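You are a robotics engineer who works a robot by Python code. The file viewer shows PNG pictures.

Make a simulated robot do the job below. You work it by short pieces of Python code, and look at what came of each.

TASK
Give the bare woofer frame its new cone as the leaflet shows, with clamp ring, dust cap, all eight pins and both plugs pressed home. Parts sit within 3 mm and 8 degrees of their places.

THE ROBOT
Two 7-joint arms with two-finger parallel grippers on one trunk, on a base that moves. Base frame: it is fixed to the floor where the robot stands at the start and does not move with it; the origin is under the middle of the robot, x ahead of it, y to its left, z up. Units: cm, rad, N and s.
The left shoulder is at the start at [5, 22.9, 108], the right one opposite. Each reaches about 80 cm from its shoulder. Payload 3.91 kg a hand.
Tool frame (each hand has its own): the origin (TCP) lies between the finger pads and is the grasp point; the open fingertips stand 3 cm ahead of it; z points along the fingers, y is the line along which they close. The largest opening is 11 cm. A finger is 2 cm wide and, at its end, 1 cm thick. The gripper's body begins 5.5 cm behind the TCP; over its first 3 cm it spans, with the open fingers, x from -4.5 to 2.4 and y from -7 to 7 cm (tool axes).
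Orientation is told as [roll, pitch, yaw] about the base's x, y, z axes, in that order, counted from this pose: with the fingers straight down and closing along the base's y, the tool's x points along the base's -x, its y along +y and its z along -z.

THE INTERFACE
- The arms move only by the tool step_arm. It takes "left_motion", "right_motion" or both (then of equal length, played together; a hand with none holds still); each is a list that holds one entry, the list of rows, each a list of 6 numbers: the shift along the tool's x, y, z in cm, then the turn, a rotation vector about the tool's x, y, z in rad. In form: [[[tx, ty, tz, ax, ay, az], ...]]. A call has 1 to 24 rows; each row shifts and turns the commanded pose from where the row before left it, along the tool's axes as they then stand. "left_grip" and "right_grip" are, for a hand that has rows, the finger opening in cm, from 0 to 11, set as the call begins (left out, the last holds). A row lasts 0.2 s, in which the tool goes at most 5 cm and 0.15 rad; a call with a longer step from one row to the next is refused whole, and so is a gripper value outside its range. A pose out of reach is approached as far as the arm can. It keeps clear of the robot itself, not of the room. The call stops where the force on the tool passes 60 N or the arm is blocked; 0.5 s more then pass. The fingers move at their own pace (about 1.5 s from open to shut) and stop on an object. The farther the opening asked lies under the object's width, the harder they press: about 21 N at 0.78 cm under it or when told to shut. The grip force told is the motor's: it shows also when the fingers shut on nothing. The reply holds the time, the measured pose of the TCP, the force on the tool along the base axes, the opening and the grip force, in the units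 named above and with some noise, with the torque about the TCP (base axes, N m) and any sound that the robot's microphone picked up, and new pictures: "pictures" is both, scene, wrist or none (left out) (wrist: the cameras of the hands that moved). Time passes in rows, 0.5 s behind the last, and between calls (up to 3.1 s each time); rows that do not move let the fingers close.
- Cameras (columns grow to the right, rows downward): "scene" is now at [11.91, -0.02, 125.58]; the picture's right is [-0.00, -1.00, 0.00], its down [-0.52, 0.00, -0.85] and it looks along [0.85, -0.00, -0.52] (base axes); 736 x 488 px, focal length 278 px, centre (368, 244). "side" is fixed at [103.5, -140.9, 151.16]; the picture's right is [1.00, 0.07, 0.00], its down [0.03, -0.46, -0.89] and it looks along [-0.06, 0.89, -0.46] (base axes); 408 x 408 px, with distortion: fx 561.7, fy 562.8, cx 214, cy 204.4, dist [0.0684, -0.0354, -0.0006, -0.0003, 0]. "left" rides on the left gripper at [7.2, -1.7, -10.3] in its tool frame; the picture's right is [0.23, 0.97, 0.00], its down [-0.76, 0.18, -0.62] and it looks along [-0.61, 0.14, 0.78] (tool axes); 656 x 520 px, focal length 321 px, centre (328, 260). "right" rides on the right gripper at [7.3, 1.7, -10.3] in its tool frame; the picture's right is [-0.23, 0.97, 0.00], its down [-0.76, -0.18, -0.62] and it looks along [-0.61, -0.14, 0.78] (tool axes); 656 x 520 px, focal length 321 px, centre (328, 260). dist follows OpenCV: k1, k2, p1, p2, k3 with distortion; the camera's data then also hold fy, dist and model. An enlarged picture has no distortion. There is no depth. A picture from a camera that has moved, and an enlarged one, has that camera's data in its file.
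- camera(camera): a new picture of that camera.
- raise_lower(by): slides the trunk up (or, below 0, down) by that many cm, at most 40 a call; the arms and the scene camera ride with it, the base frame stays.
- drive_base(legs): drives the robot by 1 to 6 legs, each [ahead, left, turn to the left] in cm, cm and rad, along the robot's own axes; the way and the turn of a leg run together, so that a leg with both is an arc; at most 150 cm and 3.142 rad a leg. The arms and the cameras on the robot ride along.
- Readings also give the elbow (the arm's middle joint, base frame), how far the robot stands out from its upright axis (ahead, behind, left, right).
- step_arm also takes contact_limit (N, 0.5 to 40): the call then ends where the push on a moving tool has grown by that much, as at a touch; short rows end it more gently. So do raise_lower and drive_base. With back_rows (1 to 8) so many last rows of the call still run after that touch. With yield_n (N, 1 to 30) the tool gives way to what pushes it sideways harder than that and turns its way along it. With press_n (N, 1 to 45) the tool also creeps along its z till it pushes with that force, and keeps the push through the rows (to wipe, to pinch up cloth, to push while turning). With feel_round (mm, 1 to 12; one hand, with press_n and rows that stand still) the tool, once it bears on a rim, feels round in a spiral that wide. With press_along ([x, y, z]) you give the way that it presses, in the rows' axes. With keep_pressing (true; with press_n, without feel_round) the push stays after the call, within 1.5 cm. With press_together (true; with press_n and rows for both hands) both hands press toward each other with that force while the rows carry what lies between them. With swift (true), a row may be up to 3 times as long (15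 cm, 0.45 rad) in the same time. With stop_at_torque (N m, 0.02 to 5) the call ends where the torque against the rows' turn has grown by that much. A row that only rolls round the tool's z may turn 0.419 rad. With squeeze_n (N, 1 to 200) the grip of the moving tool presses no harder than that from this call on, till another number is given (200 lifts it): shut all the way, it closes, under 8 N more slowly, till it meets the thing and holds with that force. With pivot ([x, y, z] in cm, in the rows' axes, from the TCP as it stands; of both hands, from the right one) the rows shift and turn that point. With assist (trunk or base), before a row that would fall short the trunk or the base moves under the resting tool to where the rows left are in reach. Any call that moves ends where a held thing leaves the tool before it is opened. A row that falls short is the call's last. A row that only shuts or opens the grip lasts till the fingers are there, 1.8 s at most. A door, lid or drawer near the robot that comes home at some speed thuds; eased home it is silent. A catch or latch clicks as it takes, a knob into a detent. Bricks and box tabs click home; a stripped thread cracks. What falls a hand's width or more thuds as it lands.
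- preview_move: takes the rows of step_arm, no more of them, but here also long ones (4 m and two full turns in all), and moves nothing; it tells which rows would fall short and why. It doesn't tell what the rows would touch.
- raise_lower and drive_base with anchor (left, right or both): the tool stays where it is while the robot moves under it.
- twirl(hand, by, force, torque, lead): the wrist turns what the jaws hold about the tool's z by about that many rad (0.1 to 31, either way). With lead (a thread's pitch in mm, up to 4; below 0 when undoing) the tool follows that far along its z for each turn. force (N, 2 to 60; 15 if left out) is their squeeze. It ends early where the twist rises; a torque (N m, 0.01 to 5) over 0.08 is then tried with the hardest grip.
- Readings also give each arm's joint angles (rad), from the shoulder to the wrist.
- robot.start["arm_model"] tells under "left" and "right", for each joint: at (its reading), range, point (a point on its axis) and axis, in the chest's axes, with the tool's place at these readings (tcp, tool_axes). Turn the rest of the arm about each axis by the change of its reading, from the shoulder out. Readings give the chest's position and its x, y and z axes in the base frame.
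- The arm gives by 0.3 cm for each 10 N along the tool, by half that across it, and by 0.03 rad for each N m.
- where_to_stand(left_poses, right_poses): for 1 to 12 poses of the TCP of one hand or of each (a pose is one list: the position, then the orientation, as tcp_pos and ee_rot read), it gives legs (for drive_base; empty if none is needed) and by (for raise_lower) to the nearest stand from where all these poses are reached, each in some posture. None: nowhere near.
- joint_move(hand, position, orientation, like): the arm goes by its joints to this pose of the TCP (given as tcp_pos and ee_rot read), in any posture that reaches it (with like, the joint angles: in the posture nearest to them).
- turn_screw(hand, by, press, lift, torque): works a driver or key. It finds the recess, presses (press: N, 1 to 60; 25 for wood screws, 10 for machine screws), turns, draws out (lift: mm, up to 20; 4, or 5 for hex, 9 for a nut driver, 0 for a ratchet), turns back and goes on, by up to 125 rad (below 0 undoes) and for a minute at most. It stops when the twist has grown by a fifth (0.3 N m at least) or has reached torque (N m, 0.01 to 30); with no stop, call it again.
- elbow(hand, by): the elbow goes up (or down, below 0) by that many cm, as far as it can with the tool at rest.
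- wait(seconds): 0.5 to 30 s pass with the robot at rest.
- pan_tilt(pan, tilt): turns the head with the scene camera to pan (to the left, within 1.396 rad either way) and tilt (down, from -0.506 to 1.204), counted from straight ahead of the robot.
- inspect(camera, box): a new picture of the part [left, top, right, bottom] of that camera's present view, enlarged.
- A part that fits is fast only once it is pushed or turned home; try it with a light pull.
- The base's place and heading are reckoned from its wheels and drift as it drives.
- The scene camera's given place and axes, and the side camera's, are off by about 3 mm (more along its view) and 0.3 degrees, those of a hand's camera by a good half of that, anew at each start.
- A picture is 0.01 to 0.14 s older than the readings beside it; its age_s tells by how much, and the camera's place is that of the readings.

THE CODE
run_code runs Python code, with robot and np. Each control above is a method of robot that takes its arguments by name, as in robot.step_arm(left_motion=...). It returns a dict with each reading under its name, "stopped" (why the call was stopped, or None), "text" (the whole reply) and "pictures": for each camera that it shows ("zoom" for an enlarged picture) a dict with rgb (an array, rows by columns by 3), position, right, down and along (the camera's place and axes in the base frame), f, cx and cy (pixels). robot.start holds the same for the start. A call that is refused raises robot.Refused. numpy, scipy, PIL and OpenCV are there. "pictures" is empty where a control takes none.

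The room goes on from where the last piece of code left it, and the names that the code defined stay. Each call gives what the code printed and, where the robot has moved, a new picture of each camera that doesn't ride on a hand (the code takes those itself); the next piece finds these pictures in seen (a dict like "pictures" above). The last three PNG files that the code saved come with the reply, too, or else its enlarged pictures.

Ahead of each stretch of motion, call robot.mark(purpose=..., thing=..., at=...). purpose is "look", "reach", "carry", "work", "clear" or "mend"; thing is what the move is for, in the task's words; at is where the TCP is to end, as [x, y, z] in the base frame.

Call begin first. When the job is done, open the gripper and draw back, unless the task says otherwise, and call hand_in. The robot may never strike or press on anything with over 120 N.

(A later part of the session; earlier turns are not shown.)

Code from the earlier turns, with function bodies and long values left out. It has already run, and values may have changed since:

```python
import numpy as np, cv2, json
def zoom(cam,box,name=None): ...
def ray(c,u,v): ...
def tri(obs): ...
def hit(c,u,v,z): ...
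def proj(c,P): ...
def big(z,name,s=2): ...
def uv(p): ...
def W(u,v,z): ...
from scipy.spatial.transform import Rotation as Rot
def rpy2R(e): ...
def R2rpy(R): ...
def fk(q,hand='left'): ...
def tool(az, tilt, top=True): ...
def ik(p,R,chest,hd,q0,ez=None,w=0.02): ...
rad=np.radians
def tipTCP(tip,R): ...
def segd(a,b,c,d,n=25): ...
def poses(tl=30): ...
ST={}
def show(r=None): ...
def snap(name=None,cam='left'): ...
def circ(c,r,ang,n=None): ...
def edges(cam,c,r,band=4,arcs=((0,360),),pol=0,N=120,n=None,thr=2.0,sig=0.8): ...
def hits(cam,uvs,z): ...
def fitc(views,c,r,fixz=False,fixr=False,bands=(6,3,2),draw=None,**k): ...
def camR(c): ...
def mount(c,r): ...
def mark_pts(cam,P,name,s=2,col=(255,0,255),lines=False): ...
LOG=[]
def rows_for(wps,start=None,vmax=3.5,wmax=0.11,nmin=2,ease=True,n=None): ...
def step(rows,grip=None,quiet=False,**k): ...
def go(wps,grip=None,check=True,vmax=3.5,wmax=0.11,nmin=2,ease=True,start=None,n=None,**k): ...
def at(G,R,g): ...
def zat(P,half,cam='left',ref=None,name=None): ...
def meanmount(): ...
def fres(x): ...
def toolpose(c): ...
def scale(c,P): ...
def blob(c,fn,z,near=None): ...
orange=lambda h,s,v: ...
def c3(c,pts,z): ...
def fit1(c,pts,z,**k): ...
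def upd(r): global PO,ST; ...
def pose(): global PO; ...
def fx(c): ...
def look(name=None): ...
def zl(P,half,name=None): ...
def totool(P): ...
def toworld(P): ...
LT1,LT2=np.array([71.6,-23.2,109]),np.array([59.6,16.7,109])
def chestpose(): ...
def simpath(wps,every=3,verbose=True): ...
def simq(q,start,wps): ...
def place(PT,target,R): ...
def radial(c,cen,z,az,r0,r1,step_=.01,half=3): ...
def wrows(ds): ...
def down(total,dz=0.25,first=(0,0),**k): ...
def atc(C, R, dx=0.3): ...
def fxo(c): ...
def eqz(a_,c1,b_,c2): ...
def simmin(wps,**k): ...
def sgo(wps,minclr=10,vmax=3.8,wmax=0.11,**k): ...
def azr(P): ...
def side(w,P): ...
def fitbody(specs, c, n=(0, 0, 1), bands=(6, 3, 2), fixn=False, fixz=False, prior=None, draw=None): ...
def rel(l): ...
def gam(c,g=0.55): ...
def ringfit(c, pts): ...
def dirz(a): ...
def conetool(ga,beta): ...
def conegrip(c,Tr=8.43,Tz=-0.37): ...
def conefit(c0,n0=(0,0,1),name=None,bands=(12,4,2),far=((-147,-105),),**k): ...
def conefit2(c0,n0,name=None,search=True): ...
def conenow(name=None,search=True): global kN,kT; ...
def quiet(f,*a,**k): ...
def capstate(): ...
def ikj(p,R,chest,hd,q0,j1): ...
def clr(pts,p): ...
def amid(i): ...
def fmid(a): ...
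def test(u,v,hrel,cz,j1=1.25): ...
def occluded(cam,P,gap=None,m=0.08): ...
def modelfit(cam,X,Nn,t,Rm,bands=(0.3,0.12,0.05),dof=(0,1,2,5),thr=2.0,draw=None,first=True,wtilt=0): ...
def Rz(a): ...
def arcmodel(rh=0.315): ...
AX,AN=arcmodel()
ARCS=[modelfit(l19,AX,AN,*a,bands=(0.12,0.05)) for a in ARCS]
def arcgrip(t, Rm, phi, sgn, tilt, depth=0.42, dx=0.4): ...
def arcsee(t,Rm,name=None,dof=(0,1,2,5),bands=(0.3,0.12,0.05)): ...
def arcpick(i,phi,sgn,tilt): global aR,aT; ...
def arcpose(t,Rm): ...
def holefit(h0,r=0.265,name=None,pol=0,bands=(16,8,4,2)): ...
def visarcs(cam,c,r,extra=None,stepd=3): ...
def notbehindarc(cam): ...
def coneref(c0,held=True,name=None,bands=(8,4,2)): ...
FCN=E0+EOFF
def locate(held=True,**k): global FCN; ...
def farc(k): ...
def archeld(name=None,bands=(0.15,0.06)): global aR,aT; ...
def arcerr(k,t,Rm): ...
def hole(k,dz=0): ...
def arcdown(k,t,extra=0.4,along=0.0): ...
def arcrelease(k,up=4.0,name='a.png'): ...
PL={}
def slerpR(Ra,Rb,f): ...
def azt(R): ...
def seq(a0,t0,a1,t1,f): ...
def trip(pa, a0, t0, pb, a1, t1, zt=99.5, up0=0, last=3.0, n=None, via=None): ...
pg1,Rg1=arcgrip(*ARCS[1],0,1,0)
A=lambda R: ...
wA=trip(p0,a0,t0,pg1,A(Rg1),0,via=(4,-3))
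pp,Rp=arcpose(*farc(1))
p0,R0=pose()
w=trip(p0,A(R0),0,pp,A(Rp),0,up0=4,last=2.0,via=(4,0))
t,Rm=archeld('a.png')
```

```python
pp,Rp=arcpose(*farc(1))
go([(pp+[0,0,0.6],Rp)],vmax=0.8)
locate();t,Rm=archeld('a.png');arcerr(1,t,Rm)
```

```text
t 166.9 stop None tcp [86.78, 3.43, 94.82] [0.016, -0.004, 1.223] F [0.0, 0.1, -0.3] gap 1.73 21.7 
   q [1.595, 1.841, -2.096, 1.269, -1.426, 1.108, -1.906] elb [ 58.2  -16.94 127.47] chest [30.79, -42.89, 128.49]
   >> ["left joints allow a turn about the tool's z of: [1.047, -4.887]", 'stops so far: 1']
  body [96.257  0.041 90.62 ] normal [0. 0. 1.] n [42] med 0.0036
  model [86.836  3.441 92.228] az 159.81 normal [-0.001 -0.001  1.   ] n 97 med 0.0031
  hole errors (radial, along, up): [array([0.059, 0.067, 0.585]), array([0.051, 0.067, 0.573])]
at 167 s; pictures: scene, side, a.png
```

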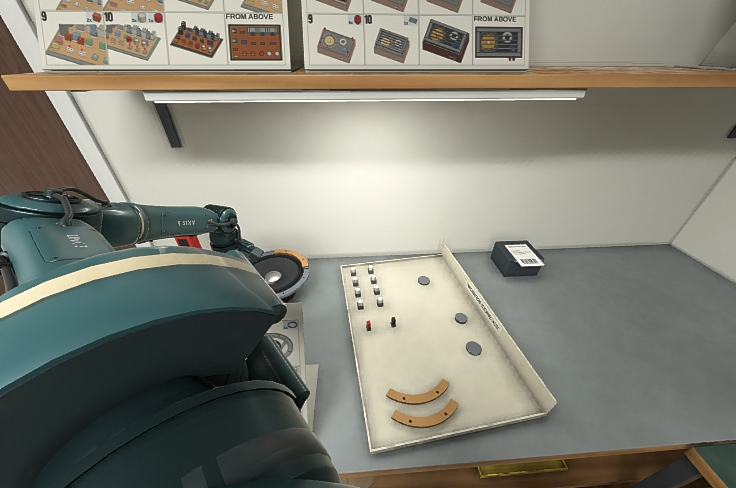

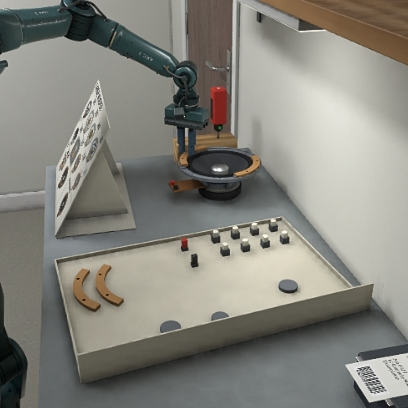

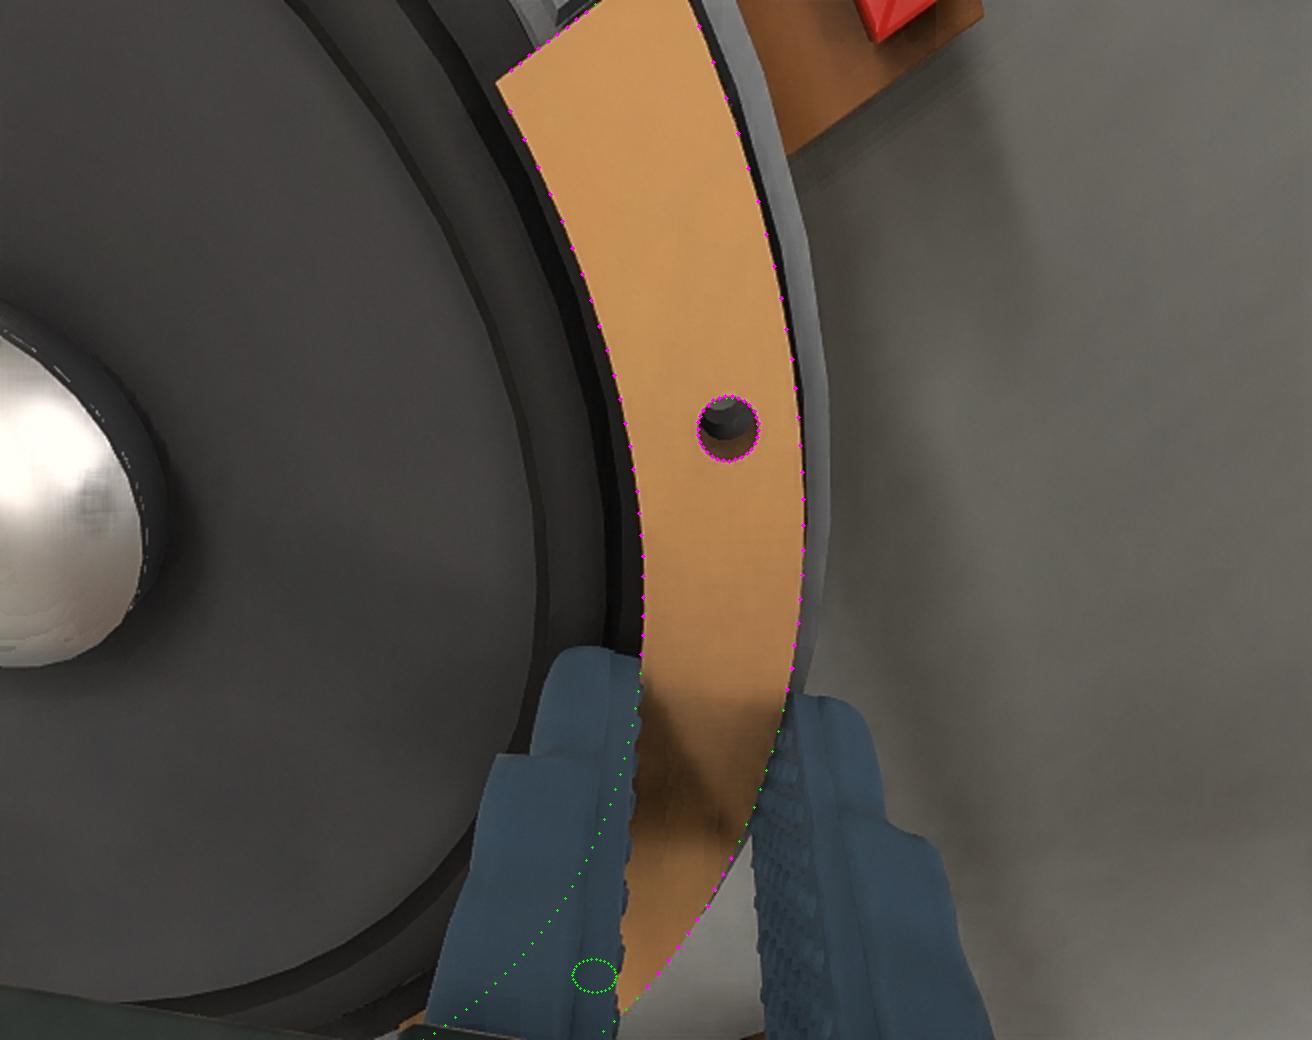

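```python
t,Rm=arcdown(1,t)
z=zl(hole(4,0.6),1.2,'b.png')
```

```text
t 168.7 stop stopped in row 7 (left hand): the force on the tool changed by as much as was asked; the commanded pose now lies on the row's line, as far along as the tool got tcp [86.99, 3.49, 94.44] [0.016, -0.004, 1.223] F [-0.5, -0.1, -0.6] gap 1.73 21.1 
   q [1.592, 1.833, -2.112, 1.258, -1.412, 1.089, -1.913] elb [ 58.22 -17.32 127.58] chest [30.79, -42.9, 128.49]
   >> ["left joints allow a turn about the tool's z of: [1.047, -4.887]", 'stops so far: 1', "stopped in row 7 (left hand): the force on the tool changed by as much as was asked; the commanded pose now lies on the row's line, as far along as the tool got"]
  body [96.279  0.036 90.693] normal [0. 0. 1.] n [34] med 0.0048
  model [86.901  3.487 91.787] az 159.79 normal [0.004 0.002 1.   ] n 97 med 0.0028
  hole errors (radial, along, up): [array([0.035, 0.004, 0.05 ]), array([0.029, 0.004, 0.077])]
at 169 s; pictures: scene, side, a.png, b.png
```

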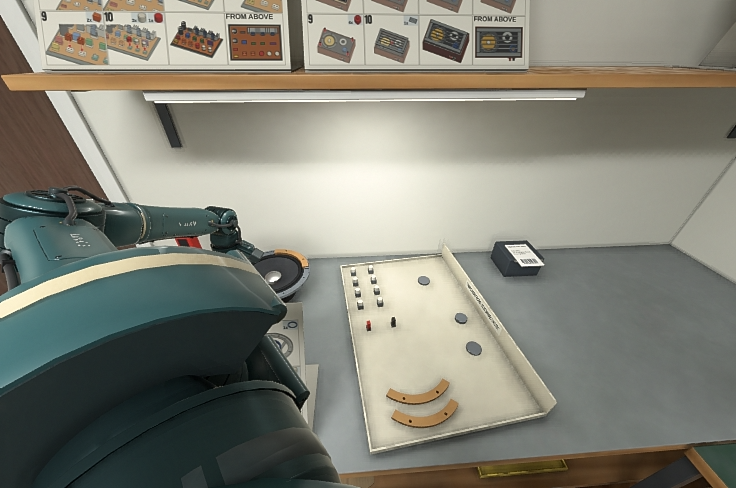

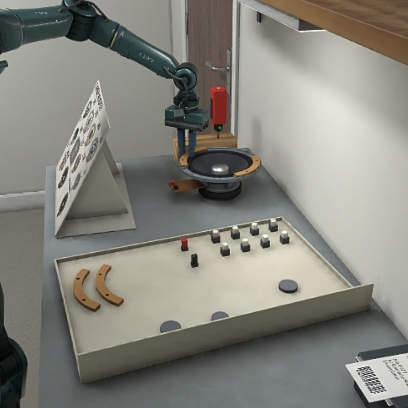

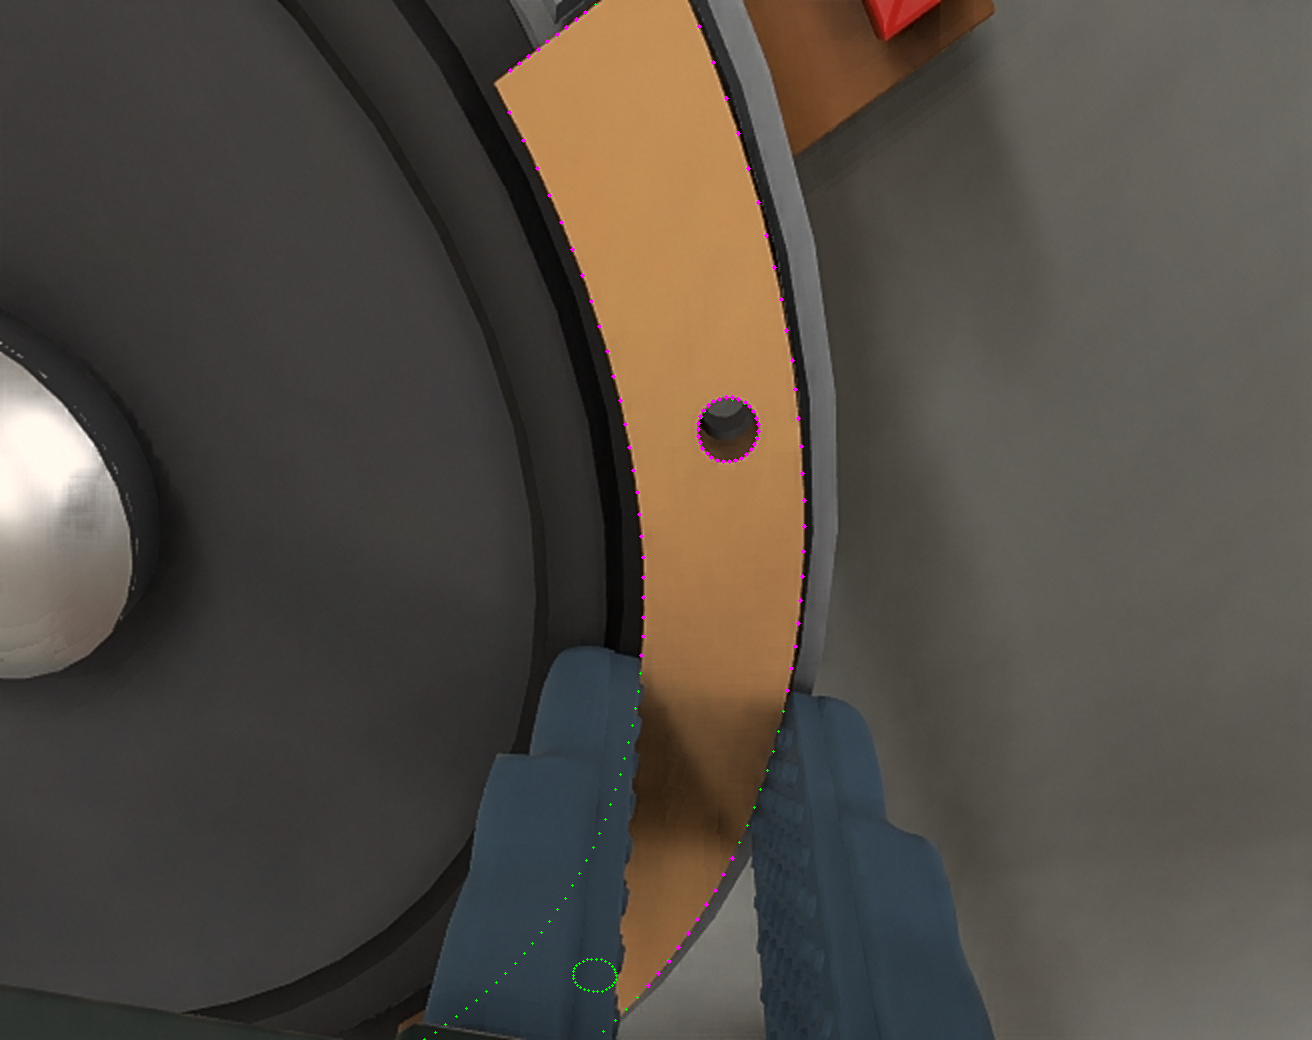

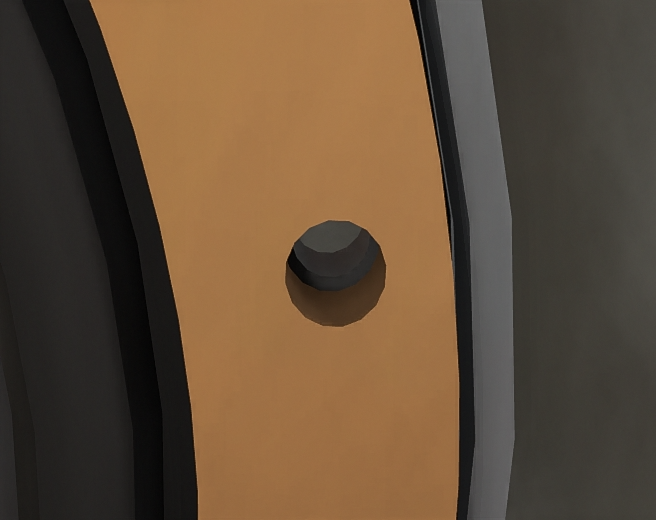

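```python
PL[1]=arcrelease(1) if isinstance(PL,dict) else arcrelease(1)
print(PL)
def sidearc(k,name='b.png'):
    tF,RF=farc(k);t0=np.array([104.825,-3.42,91.9])+(tF-farc(3)[0])
    side=robot.camera(camera='side')['pictures']['side'];q=proj(side,AX@RF.T+t0);c=(q.min(0)+q.max(0))/2;h=max(q.max(0)-q.min(0))/2+5
    s=dict(zoom('side',[c[0]-h,c[1]-h,c[0]+h,c[1]+h]));s['tp']=pose()
    t1,R1=modelfit(s,AX,AN,t0,RF,bands=(0.2,0.1),dof=(0,2),first=False)
    t2,R2=modelfit(s,AX,AN,t1,R1,bands=(0.12,0.08,0.05),dof=(0,2,3,4),draw=name,first=False);print('  vs expected',(t2-t0).round(3))
sidearc(1)
```

```text
body [96.242  0.026 90.59 ] normal [0. 0. 1.] n [118] med 0.0051
  model [86.87   3.472 91.646] az 159.89 normal [-0.005  0.01   1.   ] n 126 med 0.0044
  hole errors (radial, along, up): [array([0.035, 0.005, 0.001]), array([0.016, 0.005, 0.061])]
{3: (array([105.54095809,  -3.40697478,  91.69202897]), array([[ 0.93791084,  0.34384954, -0.04572466],
       [-0.34436976,  0.93882647, -0.00378545],
       [ 0.0416259 ,  0.01929661,  0.99894691]])), 1: (array([86.87023129,  3.47242234, 91.6460882 ]), array([[-0.9390038 , -0.34387278, -0.00483529],
       [ 0.3438134 , -0.93898367,  0.01009959],
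       [-0.00801323,  0.00782111,  0.99993731]]))}
  model [86.18   3.482 91.904] az 159.75 normal [0. 0. 1.] n 204 med 0.0107
  model [86.17   3.482 91.889] az 159.75 normal [ 0.001 -0.006  1.   ] n 204 med 0.0063
  vs expected [ 0.053  0.    -0.011]
at 170 s; pictures: scene, side, a.png, b.png
```

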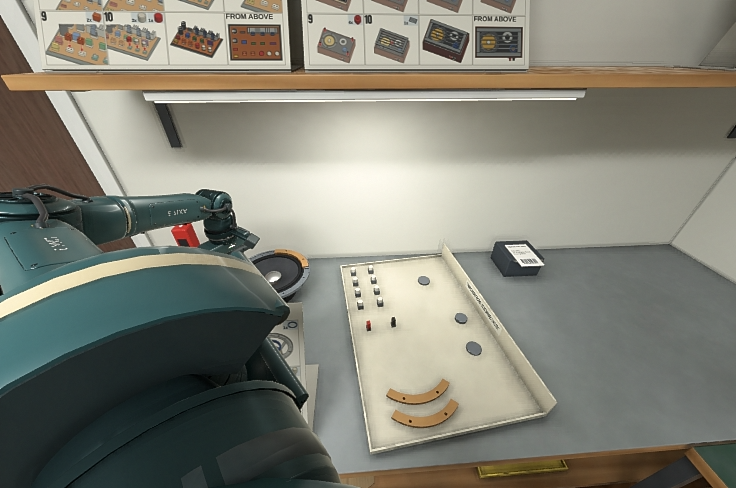

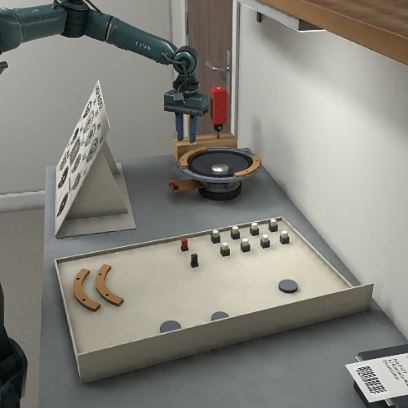

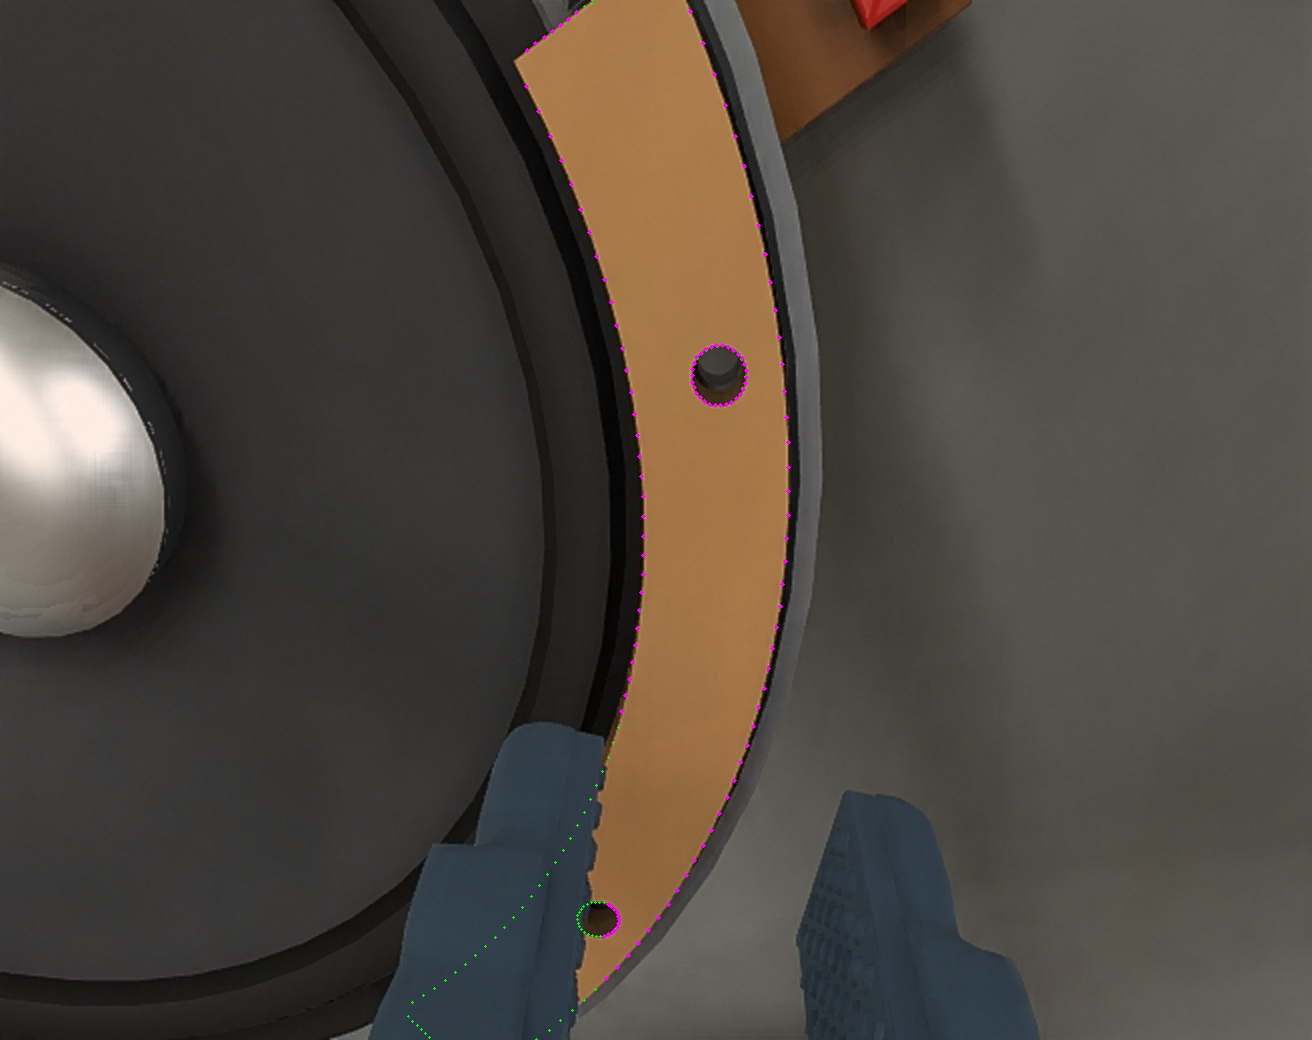

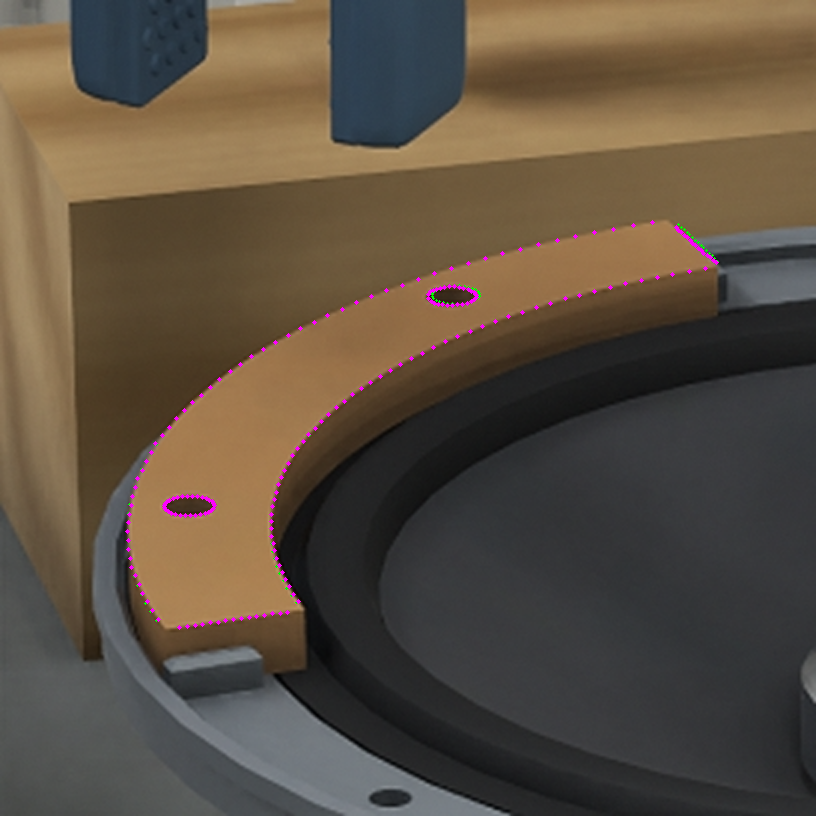

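```python
print(uv(LT1),uv(LT2))
LB=[W(uv(L)[0]-14,uv(L)[1],82) for L in (LT1,LT2)];LS=[W(uv(L)[0]+8,uv(L)[1],82) for L in (LT1,LT2)]
TB=[(np.array([86.5,21.5,88]),np.array([86.5,21.5,104.5])),(np.array([93.5,23.9,88]),np.array([93.5,23.9,106]))]
def handclr(wps,start=None,**k):
    rows,path=rows_for(wps,start=start,**k);m=99;mt=99;mw=99;lowc=999
    for p,R in path:
        for x in [(7.2,-1.7,-10.3),(9,-1.7,-12),(2.4,7,-6),(2.4,-7,-6),(-4.5,7,-6),(-4.5,-7,-6),(0,0,3)]:
            P=p+R@np.array(x,float)
            m=min(m,*[segd(P,P+1e-3,a,b) for a,b in [(LT1,LT2),(LT1,LB[0]),(LT2,LB[1]),(LT1,LS[0]),(LT2,LS[1])]])
            mt=min(mt,*[segd(P,P+1e-3,a,b) for a,b in TB]);mw=min(mw,-uv(P)[0])
    print(f'  hand clearance: leaflet {m:.1f}, drivers {mt:.1f}, deepest u {-mw:.1f}');return min(m,mt)
p0,R0=pose();pg3,Rg3=arcgrip(*ARCS[3],rad(15),-1,rad(22))
for via in [(6,-2),(10,-2),(12,-4)]:
    wC=trip(p0,A(R0),0,pg3,A(Rg3)-2*np.pi,rad(22),via=via);handclr(wC);simmin(wC)
for w in wC: print(w[0].round(1),uv(w[0]).round(0),np.degrees(azt(w[1])).round(0))
```

```text
[ 61.31 -43.66 109.  ] [ 61.86  -1.99 109.  ]
  hand clearance: leaflet 9.7, drivers 12.5, deepest u 92.2
  sim err 0.00 clr 14.2 dmax 50.6 rows 25 q [ 1.33  0.53 -1.95  1.54 -1.5   1.35 -2.41]
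  hand clearance: leaflet 12.8, drivers 12.4, deepest u 93.1
  sim err 0.00 clr 14.5 dmax 50.9 rows 26 q [ 1.34  0.53 -1.97  1.54 -1.49  1.34 -2.41]
  hand clearance: leaflet 15.0, drivers 12.5, deepest u 93.7
  sim err 0.00 clr 14.7 dmax 51.1 rows 26 q [ 1.35  0.53 -1.98  1.54 -1.48  1.33 -2.42]
[ 92.8 -13.   99.5] [ 85. -40. 100.] [-149.    7.]
[ 88.7 -35.   99.5] [ 74. -60. 100.] [172.  14.]
[ 76.4 -49.7  93.8] [ 58. -70.  94.] [133.  21.]
[ 71.6 -51.6  88.9] [ 53. -71.  89.] [129.  22.]
at 170 s; pictures: none, as the robot has not moved
```

```python
robot.mark(purpose='reach',thing='gasket arc',at=list(pg3))
wC=trip(p0,A(R0),0,pg3,A(Rg3)-2*np.pi,rad(22),via=(9,-2))
sgo(wC,grip=2.9,vmax=4.2,wmax=0.13)
ARCS[3]=arcsee(*ARCS[3],name='a.png');look('l.png');print(ST['left_joint angles'])
```

```text
sim err 0.00 clr 14.4 dmax 50.7 rows 22 q [ 1.34  0.53 -1.96  1.54 -1.49  1.34 -2.41]
t 175.2 stop None tcp [71.92, -51.86, 88.86] [0.003, 0.384, -0.887] F [-0.1, -0.3, -0.3] gap 2.92 0.1 
   q [1.346, 0.518, -1.976, 1.527, -1.484, 1.332, -2.416] elb [ 64.82 -53.42 121.59] chest [30.8, -42.9, 128.49]
   >> ["left joints allow a turn about the tool's z of: [0.524, -5.585]", 'stops so far: 1']
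  model [ 69.895 -48.884  83.272] az -155.99 normal [0. 0. 1.] n 196 med 0.0038
[1.346, 0.518, -1.976, 1.527, -1.484, 1.332, -2.416]
at 175 s; pictures: scene, side, a.png, l.png
```

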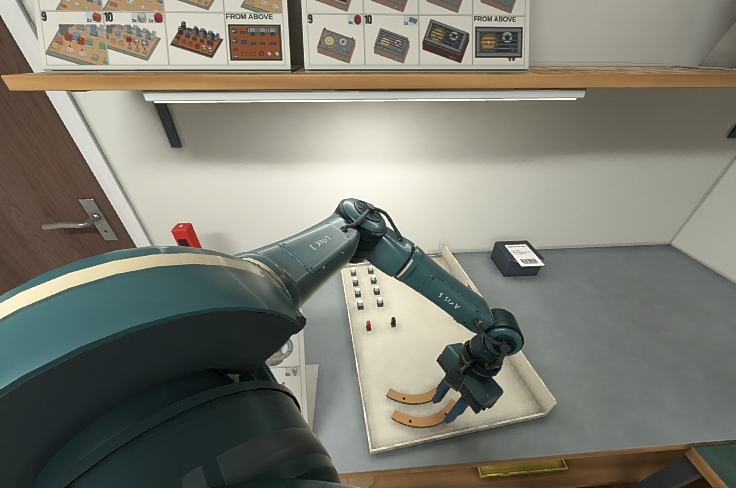

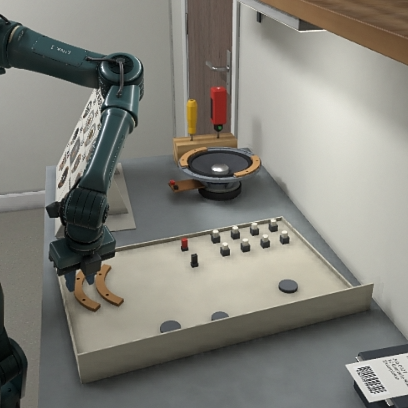

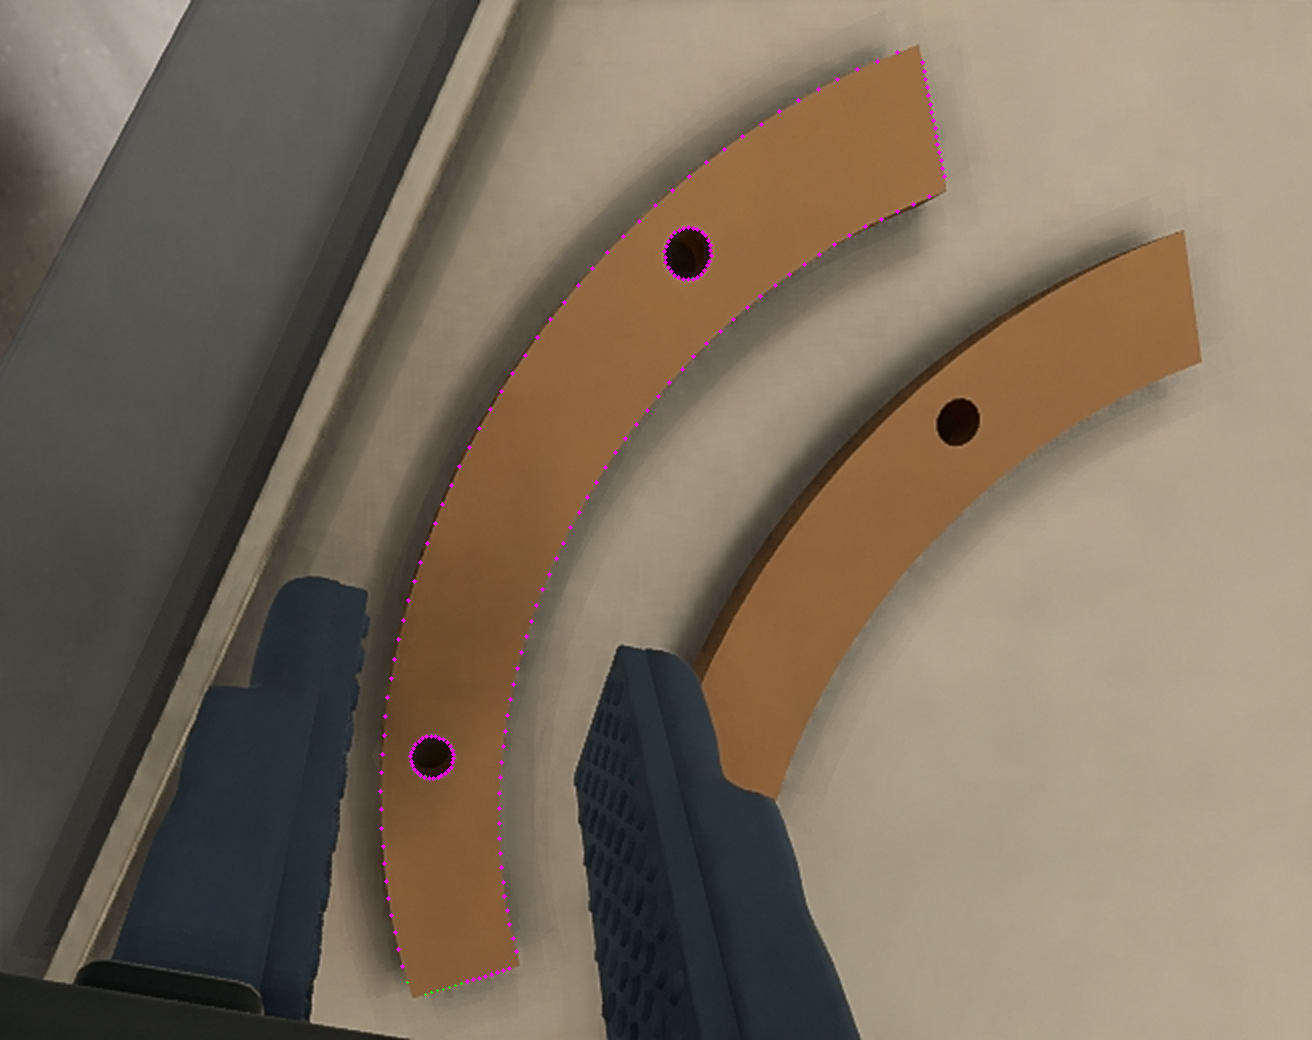

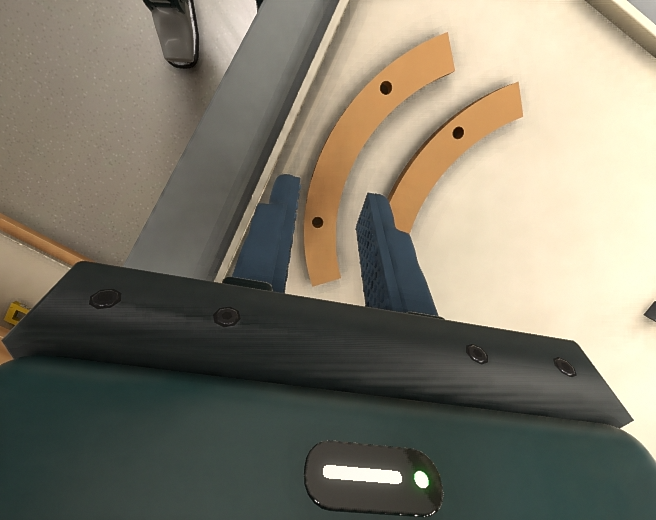

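```python
v=fx(zoom('left',[240,80,366,180],'b.png'))
t,Rm=ARCS[3];pg,Rg_=arcgrip(t,Rm,rad(15),-1,rad(22))
im=v['rgb'].copy()
for P in [pg+Rg_@np.array([x,y,zz]) for x in(-1,1) for y in(-2.5,-1.45) for zz in (3,2)]:
    print(P.round(2),(Rm.T@(P-t)).round(2))
for px in [(395,0),(160,470)]:
    P=hit(v,px,83.9);print(px,P.round(2),(Rm.T@(P-t)).round(2))
```

```text
[ 69.56 -52.99  82.85] [ 1.97  3.61 -0.42]
[ 69.8  -53.28  83.78] [1.87 3.98 0.51]
[ 70.38 -52.33  82.85] [ 0.96  3.34 -0.42]
[ 70.62 -52.62  83.78] [0.86 3.7  0.51]
[ 68.4  -51.55  83.6 ] [2.45 1.82 0.33]
[ 68.63 -51.84  84.53] [2.35 2.18 1.26]
[ 69.21 -50.89  83.6 ] [1.44 1.55 0.33]
[ 69.45 -51.18  84.53] [1.34 1.91 1.26]
Traceback (most recent call last):
  File "code120", line 7, in <module>
    P=hit(v,px,83.9);print(px,P.round(2),(Rm.T@(P-t)).round(2))
TypeError: hit() missing 1 required positional argument: 'z'
at 175 s; pictures: b.png
```

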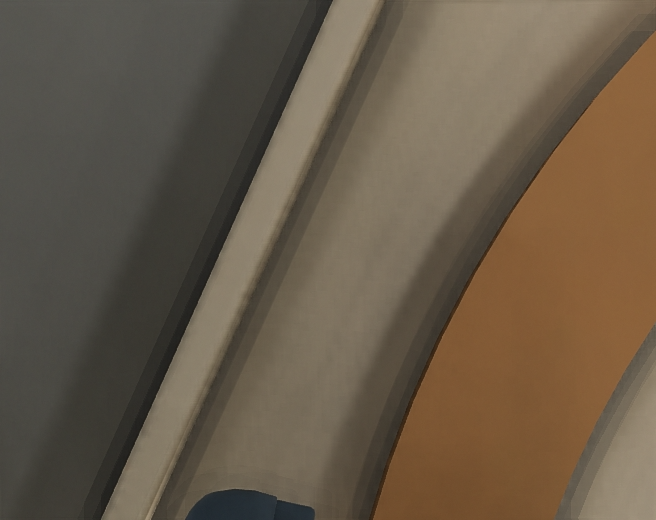

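```python
for px in [(381,2),(143,518)]:
    P=hit(v,px[0],px[1],83.9);print(px,P.round(2),(Rm.T@(P-t)).round(2))
```

```text
(381, 2) [ 66.44 -47.94  83.9 ] [ 2.77 -2.27  0.63]
(143, 518) [ 68.53 -52.72  83.9 ] [2.8  2.95 0.63]
at 175 s; pictures: none, as the robot has not moved
```

```python
arcpick(3,rad(15),-1,rad(22))
pp,Rp=arcpose(*farc(0));p0,R0=pose()
wD=trip(p0,A(R0)-2*np.pi,rad(22),pp,A(Rp),rad(22),up0=4,last=2.0,via=(8,-3));wD[-1]=(wD[-1][0],Rp)
handclr(wD);simmin(wD,vmax=4.2,wmax=.13)
for w in wD: print(w[0].round(1),uv(w[0]).round(0),np.degrees(azt(w[1])).round(0))
```

```text
model [ 69.893 -48.884  83.273] az -155.99 normal [0. 0. 1.] n 196 med 0.0037
t 176.2 stop None tcp [71.52, -51.54, 85.94] [0.001, 0.382, -0.886] F [-0.4, 0.1, 0.1] gap 2.92 0.0 
   q [1.292, 0.497, -1.99, 1.475, -1.511, 1.288, -2.433] elb [ 64.73 -53.89 119.93] chest [30.79, -42.9, 128.49]
   >> ["left joints allow a turn about the tool's z of: [0.524, -5.585]", 'stops so far: 1']
t 177.0 stop None tcp [71.53, -51.53, 85.95] [0.001, 0.38, -0.884] F [0.3, -0.7, 1.2] gap 1.49 20.9 
   q [1.292, 0.499, -1.99, 1.477, -1.513, 1.288, -2.433] elb [ 64.41 -53.82 119.96] chest [30.79, -42.89, 128.49]
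   >> ["left joints allow a turn about the tool's z of: [0.524, -5.585]", 'stops so far: 1']
  model [ 69.698 -48.857  82.863] az -154.99 normal [-0.105 -0.012  0.994] n 48 med 0.0133
fingers under the top by 0.07
  hand clearance: leaflet 11.4, drivers 6.0, deepest u 98.6
  sim err 0.00 clr 14.2 dmax 56.5 rows 38 q [ 1.34  1.72 -2.04  0.97 -0.94  0.6  -0.51]
[ 71.7 -51.5  90. ] [ 53. -71.  90.] [129.  22.]
[ 81.1 -43.3  98.1] [ 64. -66.  98.] [-176.   22.]
[ 90.6 -27.2  99.5] [ 78. -53. 100.] [-122.   22.]
[96.6 -8.5 99.5] [ 90. -37. 100.] [-68.  22.]
[97.2  6.3 97.1] [ 95. -23.  97.] [-14.  22.]
[96.3  9.6 96.5] [ 95. -20.  97.] [-8. 25.]
at 177 s; pictures: scene, side, a.png
```

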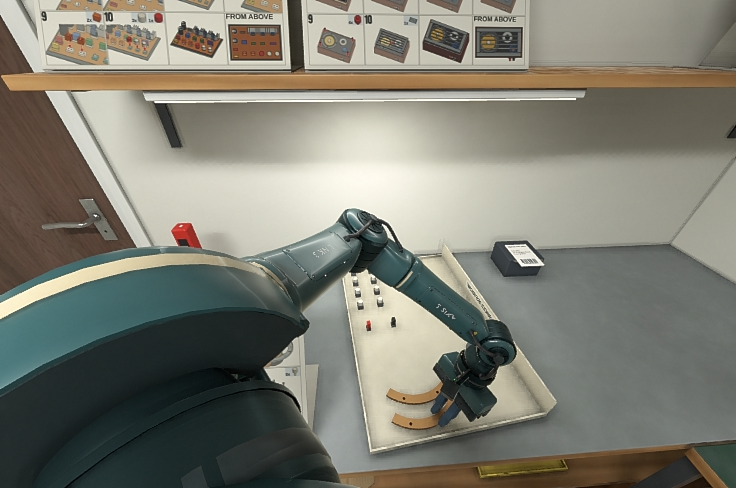

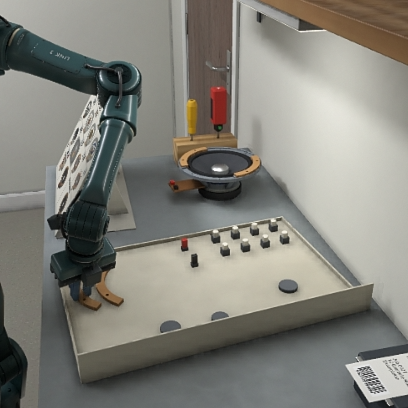

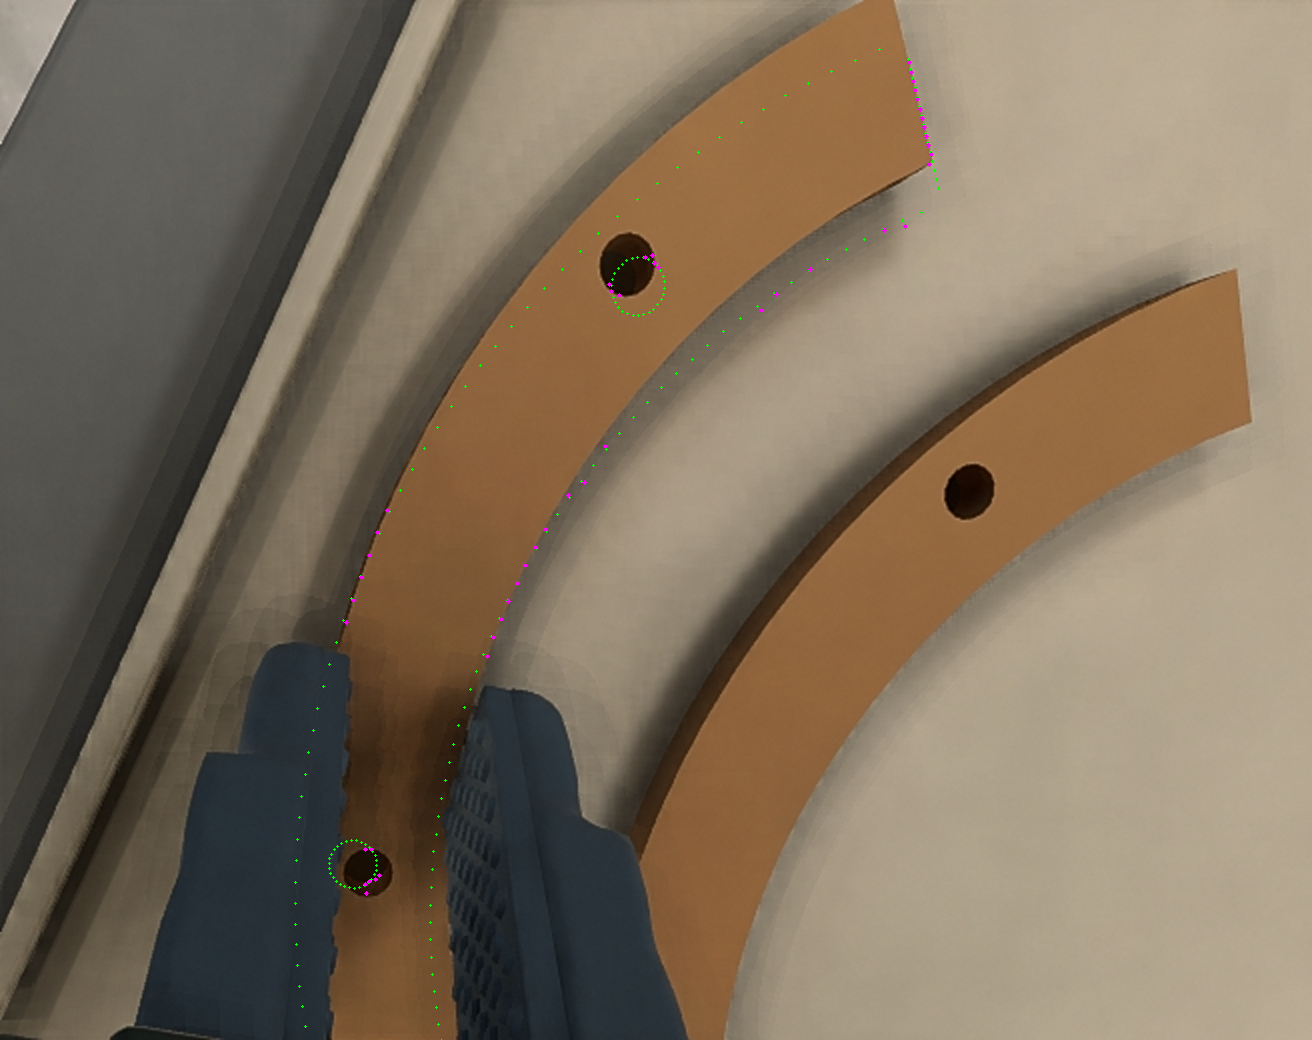

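```python
t,Rm=ARCS[3]
G=t+Rm@(9.97*dirz(rad(15))-[9.97,0,0])
for da in (3,5):
    t1=G+Rz(rad(da))@(t-G);R1=Rz(rad(da))@Rm
    t1,R1=arcsee(t1,R1,bands=(0.4,0.2,0.1))
    t2,R2=arcsee(t1,R1,name='a.png',dof=(0,1,2,3,4,5),bands=(0.15,0.06))
z=zoom('left',[260,150,420,270],'b.png')
side=robot.camera(camera='side')['pictures']['side'];q=proj(side,G)[0];s=zoom('side',[q[0]-25,q[1]-25,q[0]+25,q[1]+25]);big(s,'c.png')
print([ (l['left_finger_gap']) for l in LOG[-22:]])
```

```text
model [ 69.669 -48.897  83.255] az -151.55 normal [0. 0. 1.] n 125 med 0.0042
  model [ 69.678 -48.905  83.212] az -151.46 normal [-0.007 -0.01   1.   ] n 128 med 0.0031
  model [ 69.669 -48.897  83.256] az -151.56 normal [0. 0. 1.] n 125 med 0.0043
  model [ 69.678 -48.905  83.211] az -151.45 normal [-0.007 -0.01   1.   ] n 128 med 0.003
[5.31, 2.94, 2.94, 2.94, 1.57, 1.56, 1.56, 1.56, 1.56, 2.54, 2.54, 2.92, 2.92, 1.74, 1.73, 1.73, 1.73, 2.53, 2.53, 2.92, 2.92, 1.49]
at 177 s; pictures: a.png, b.png, c.png
```

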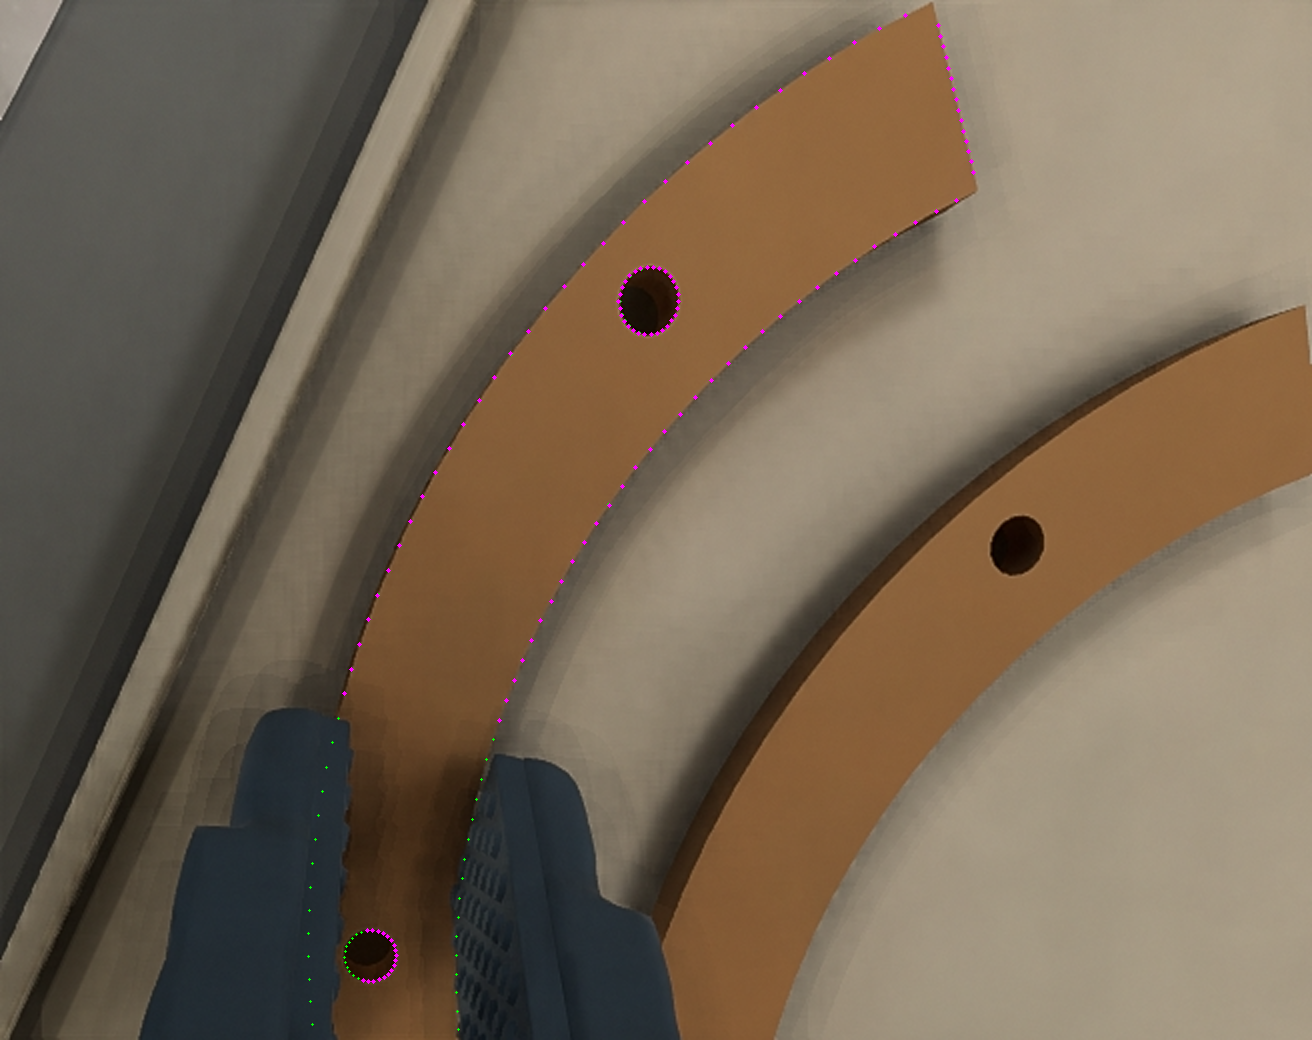

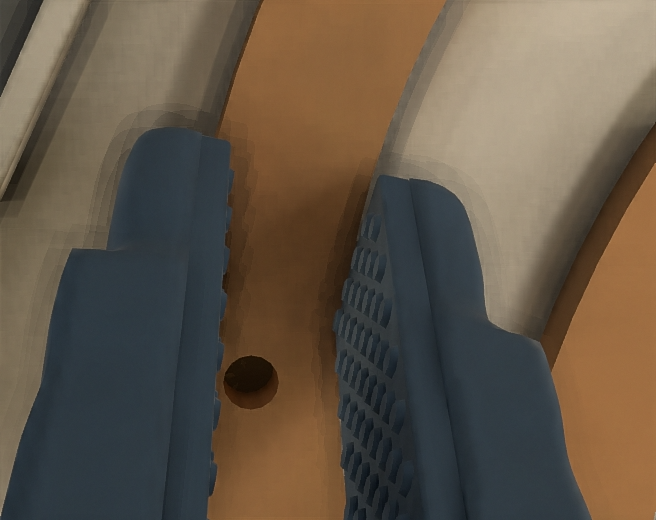

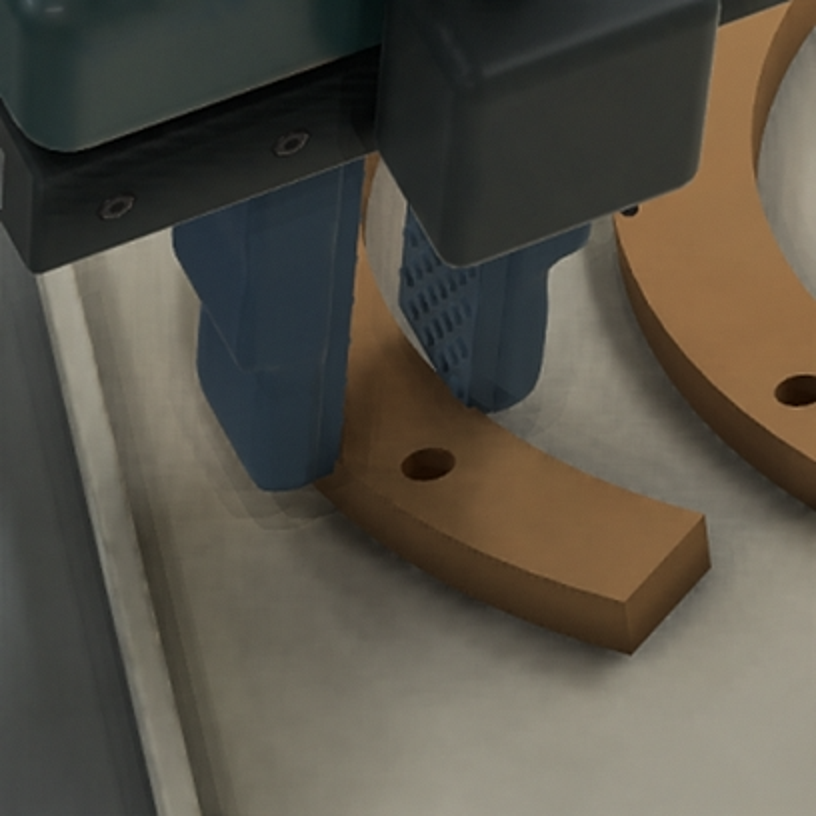

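```python
aT=totool(t2);aR=pose()[1].T@R2;aT0,aR0=aT.copy(),aR.copy()
pp,Rp=arcpose(*farc(0))
robot.mark(purpose='carry',thing='gasket arc',at=list(pp))
step(wrows([[0,0,.5],[0,0,1.0]]))
p,R=pose();t,Rm=arcsee(p+R@aT,R@aR,dof=(0,1,2,3,4,5),bands=(0.4,0.2,0.1));aT=totool(t);aR=R.T@Rm
t,Rm=archeld('a.png');print(aT-aT0,np.degrees(Rot.from_matrix(aR@aR0.T).as_rotvec()))
```

```text
t 177.9 stop None tcp [71.71, -51.45, 87.66] [0.001, 0.38, -0.884] F [0.1, 0.7, 0.4] gap 1.49 20.8 
   q [1.319, 0.518, -1.979, 1.517, -1.503, 1.311, -2.419] elb [ 65.33 -53.58 121.19] chest [30.8, -42.89, 128.49]
   >> ["left joints allow a turn about the tool's z of: [0.524, -5.585]", 'stops so far: 1']
  model [ 69.731 -48.875  84.857] az -151.43 normal [-0.004 -0.01   1.   ] n 125 med 0.0038
  model [ 69.729 -48.875  84.87 ] az -151.45 normal [-0.005 -0.008  1.   ] n 128 med 0.0033
[0.00051208 0.00053793 0.00325405] [ 0.03431842 -0.00375908  0.02042572]
at 178 s; pictures: scene, side, a.png
```

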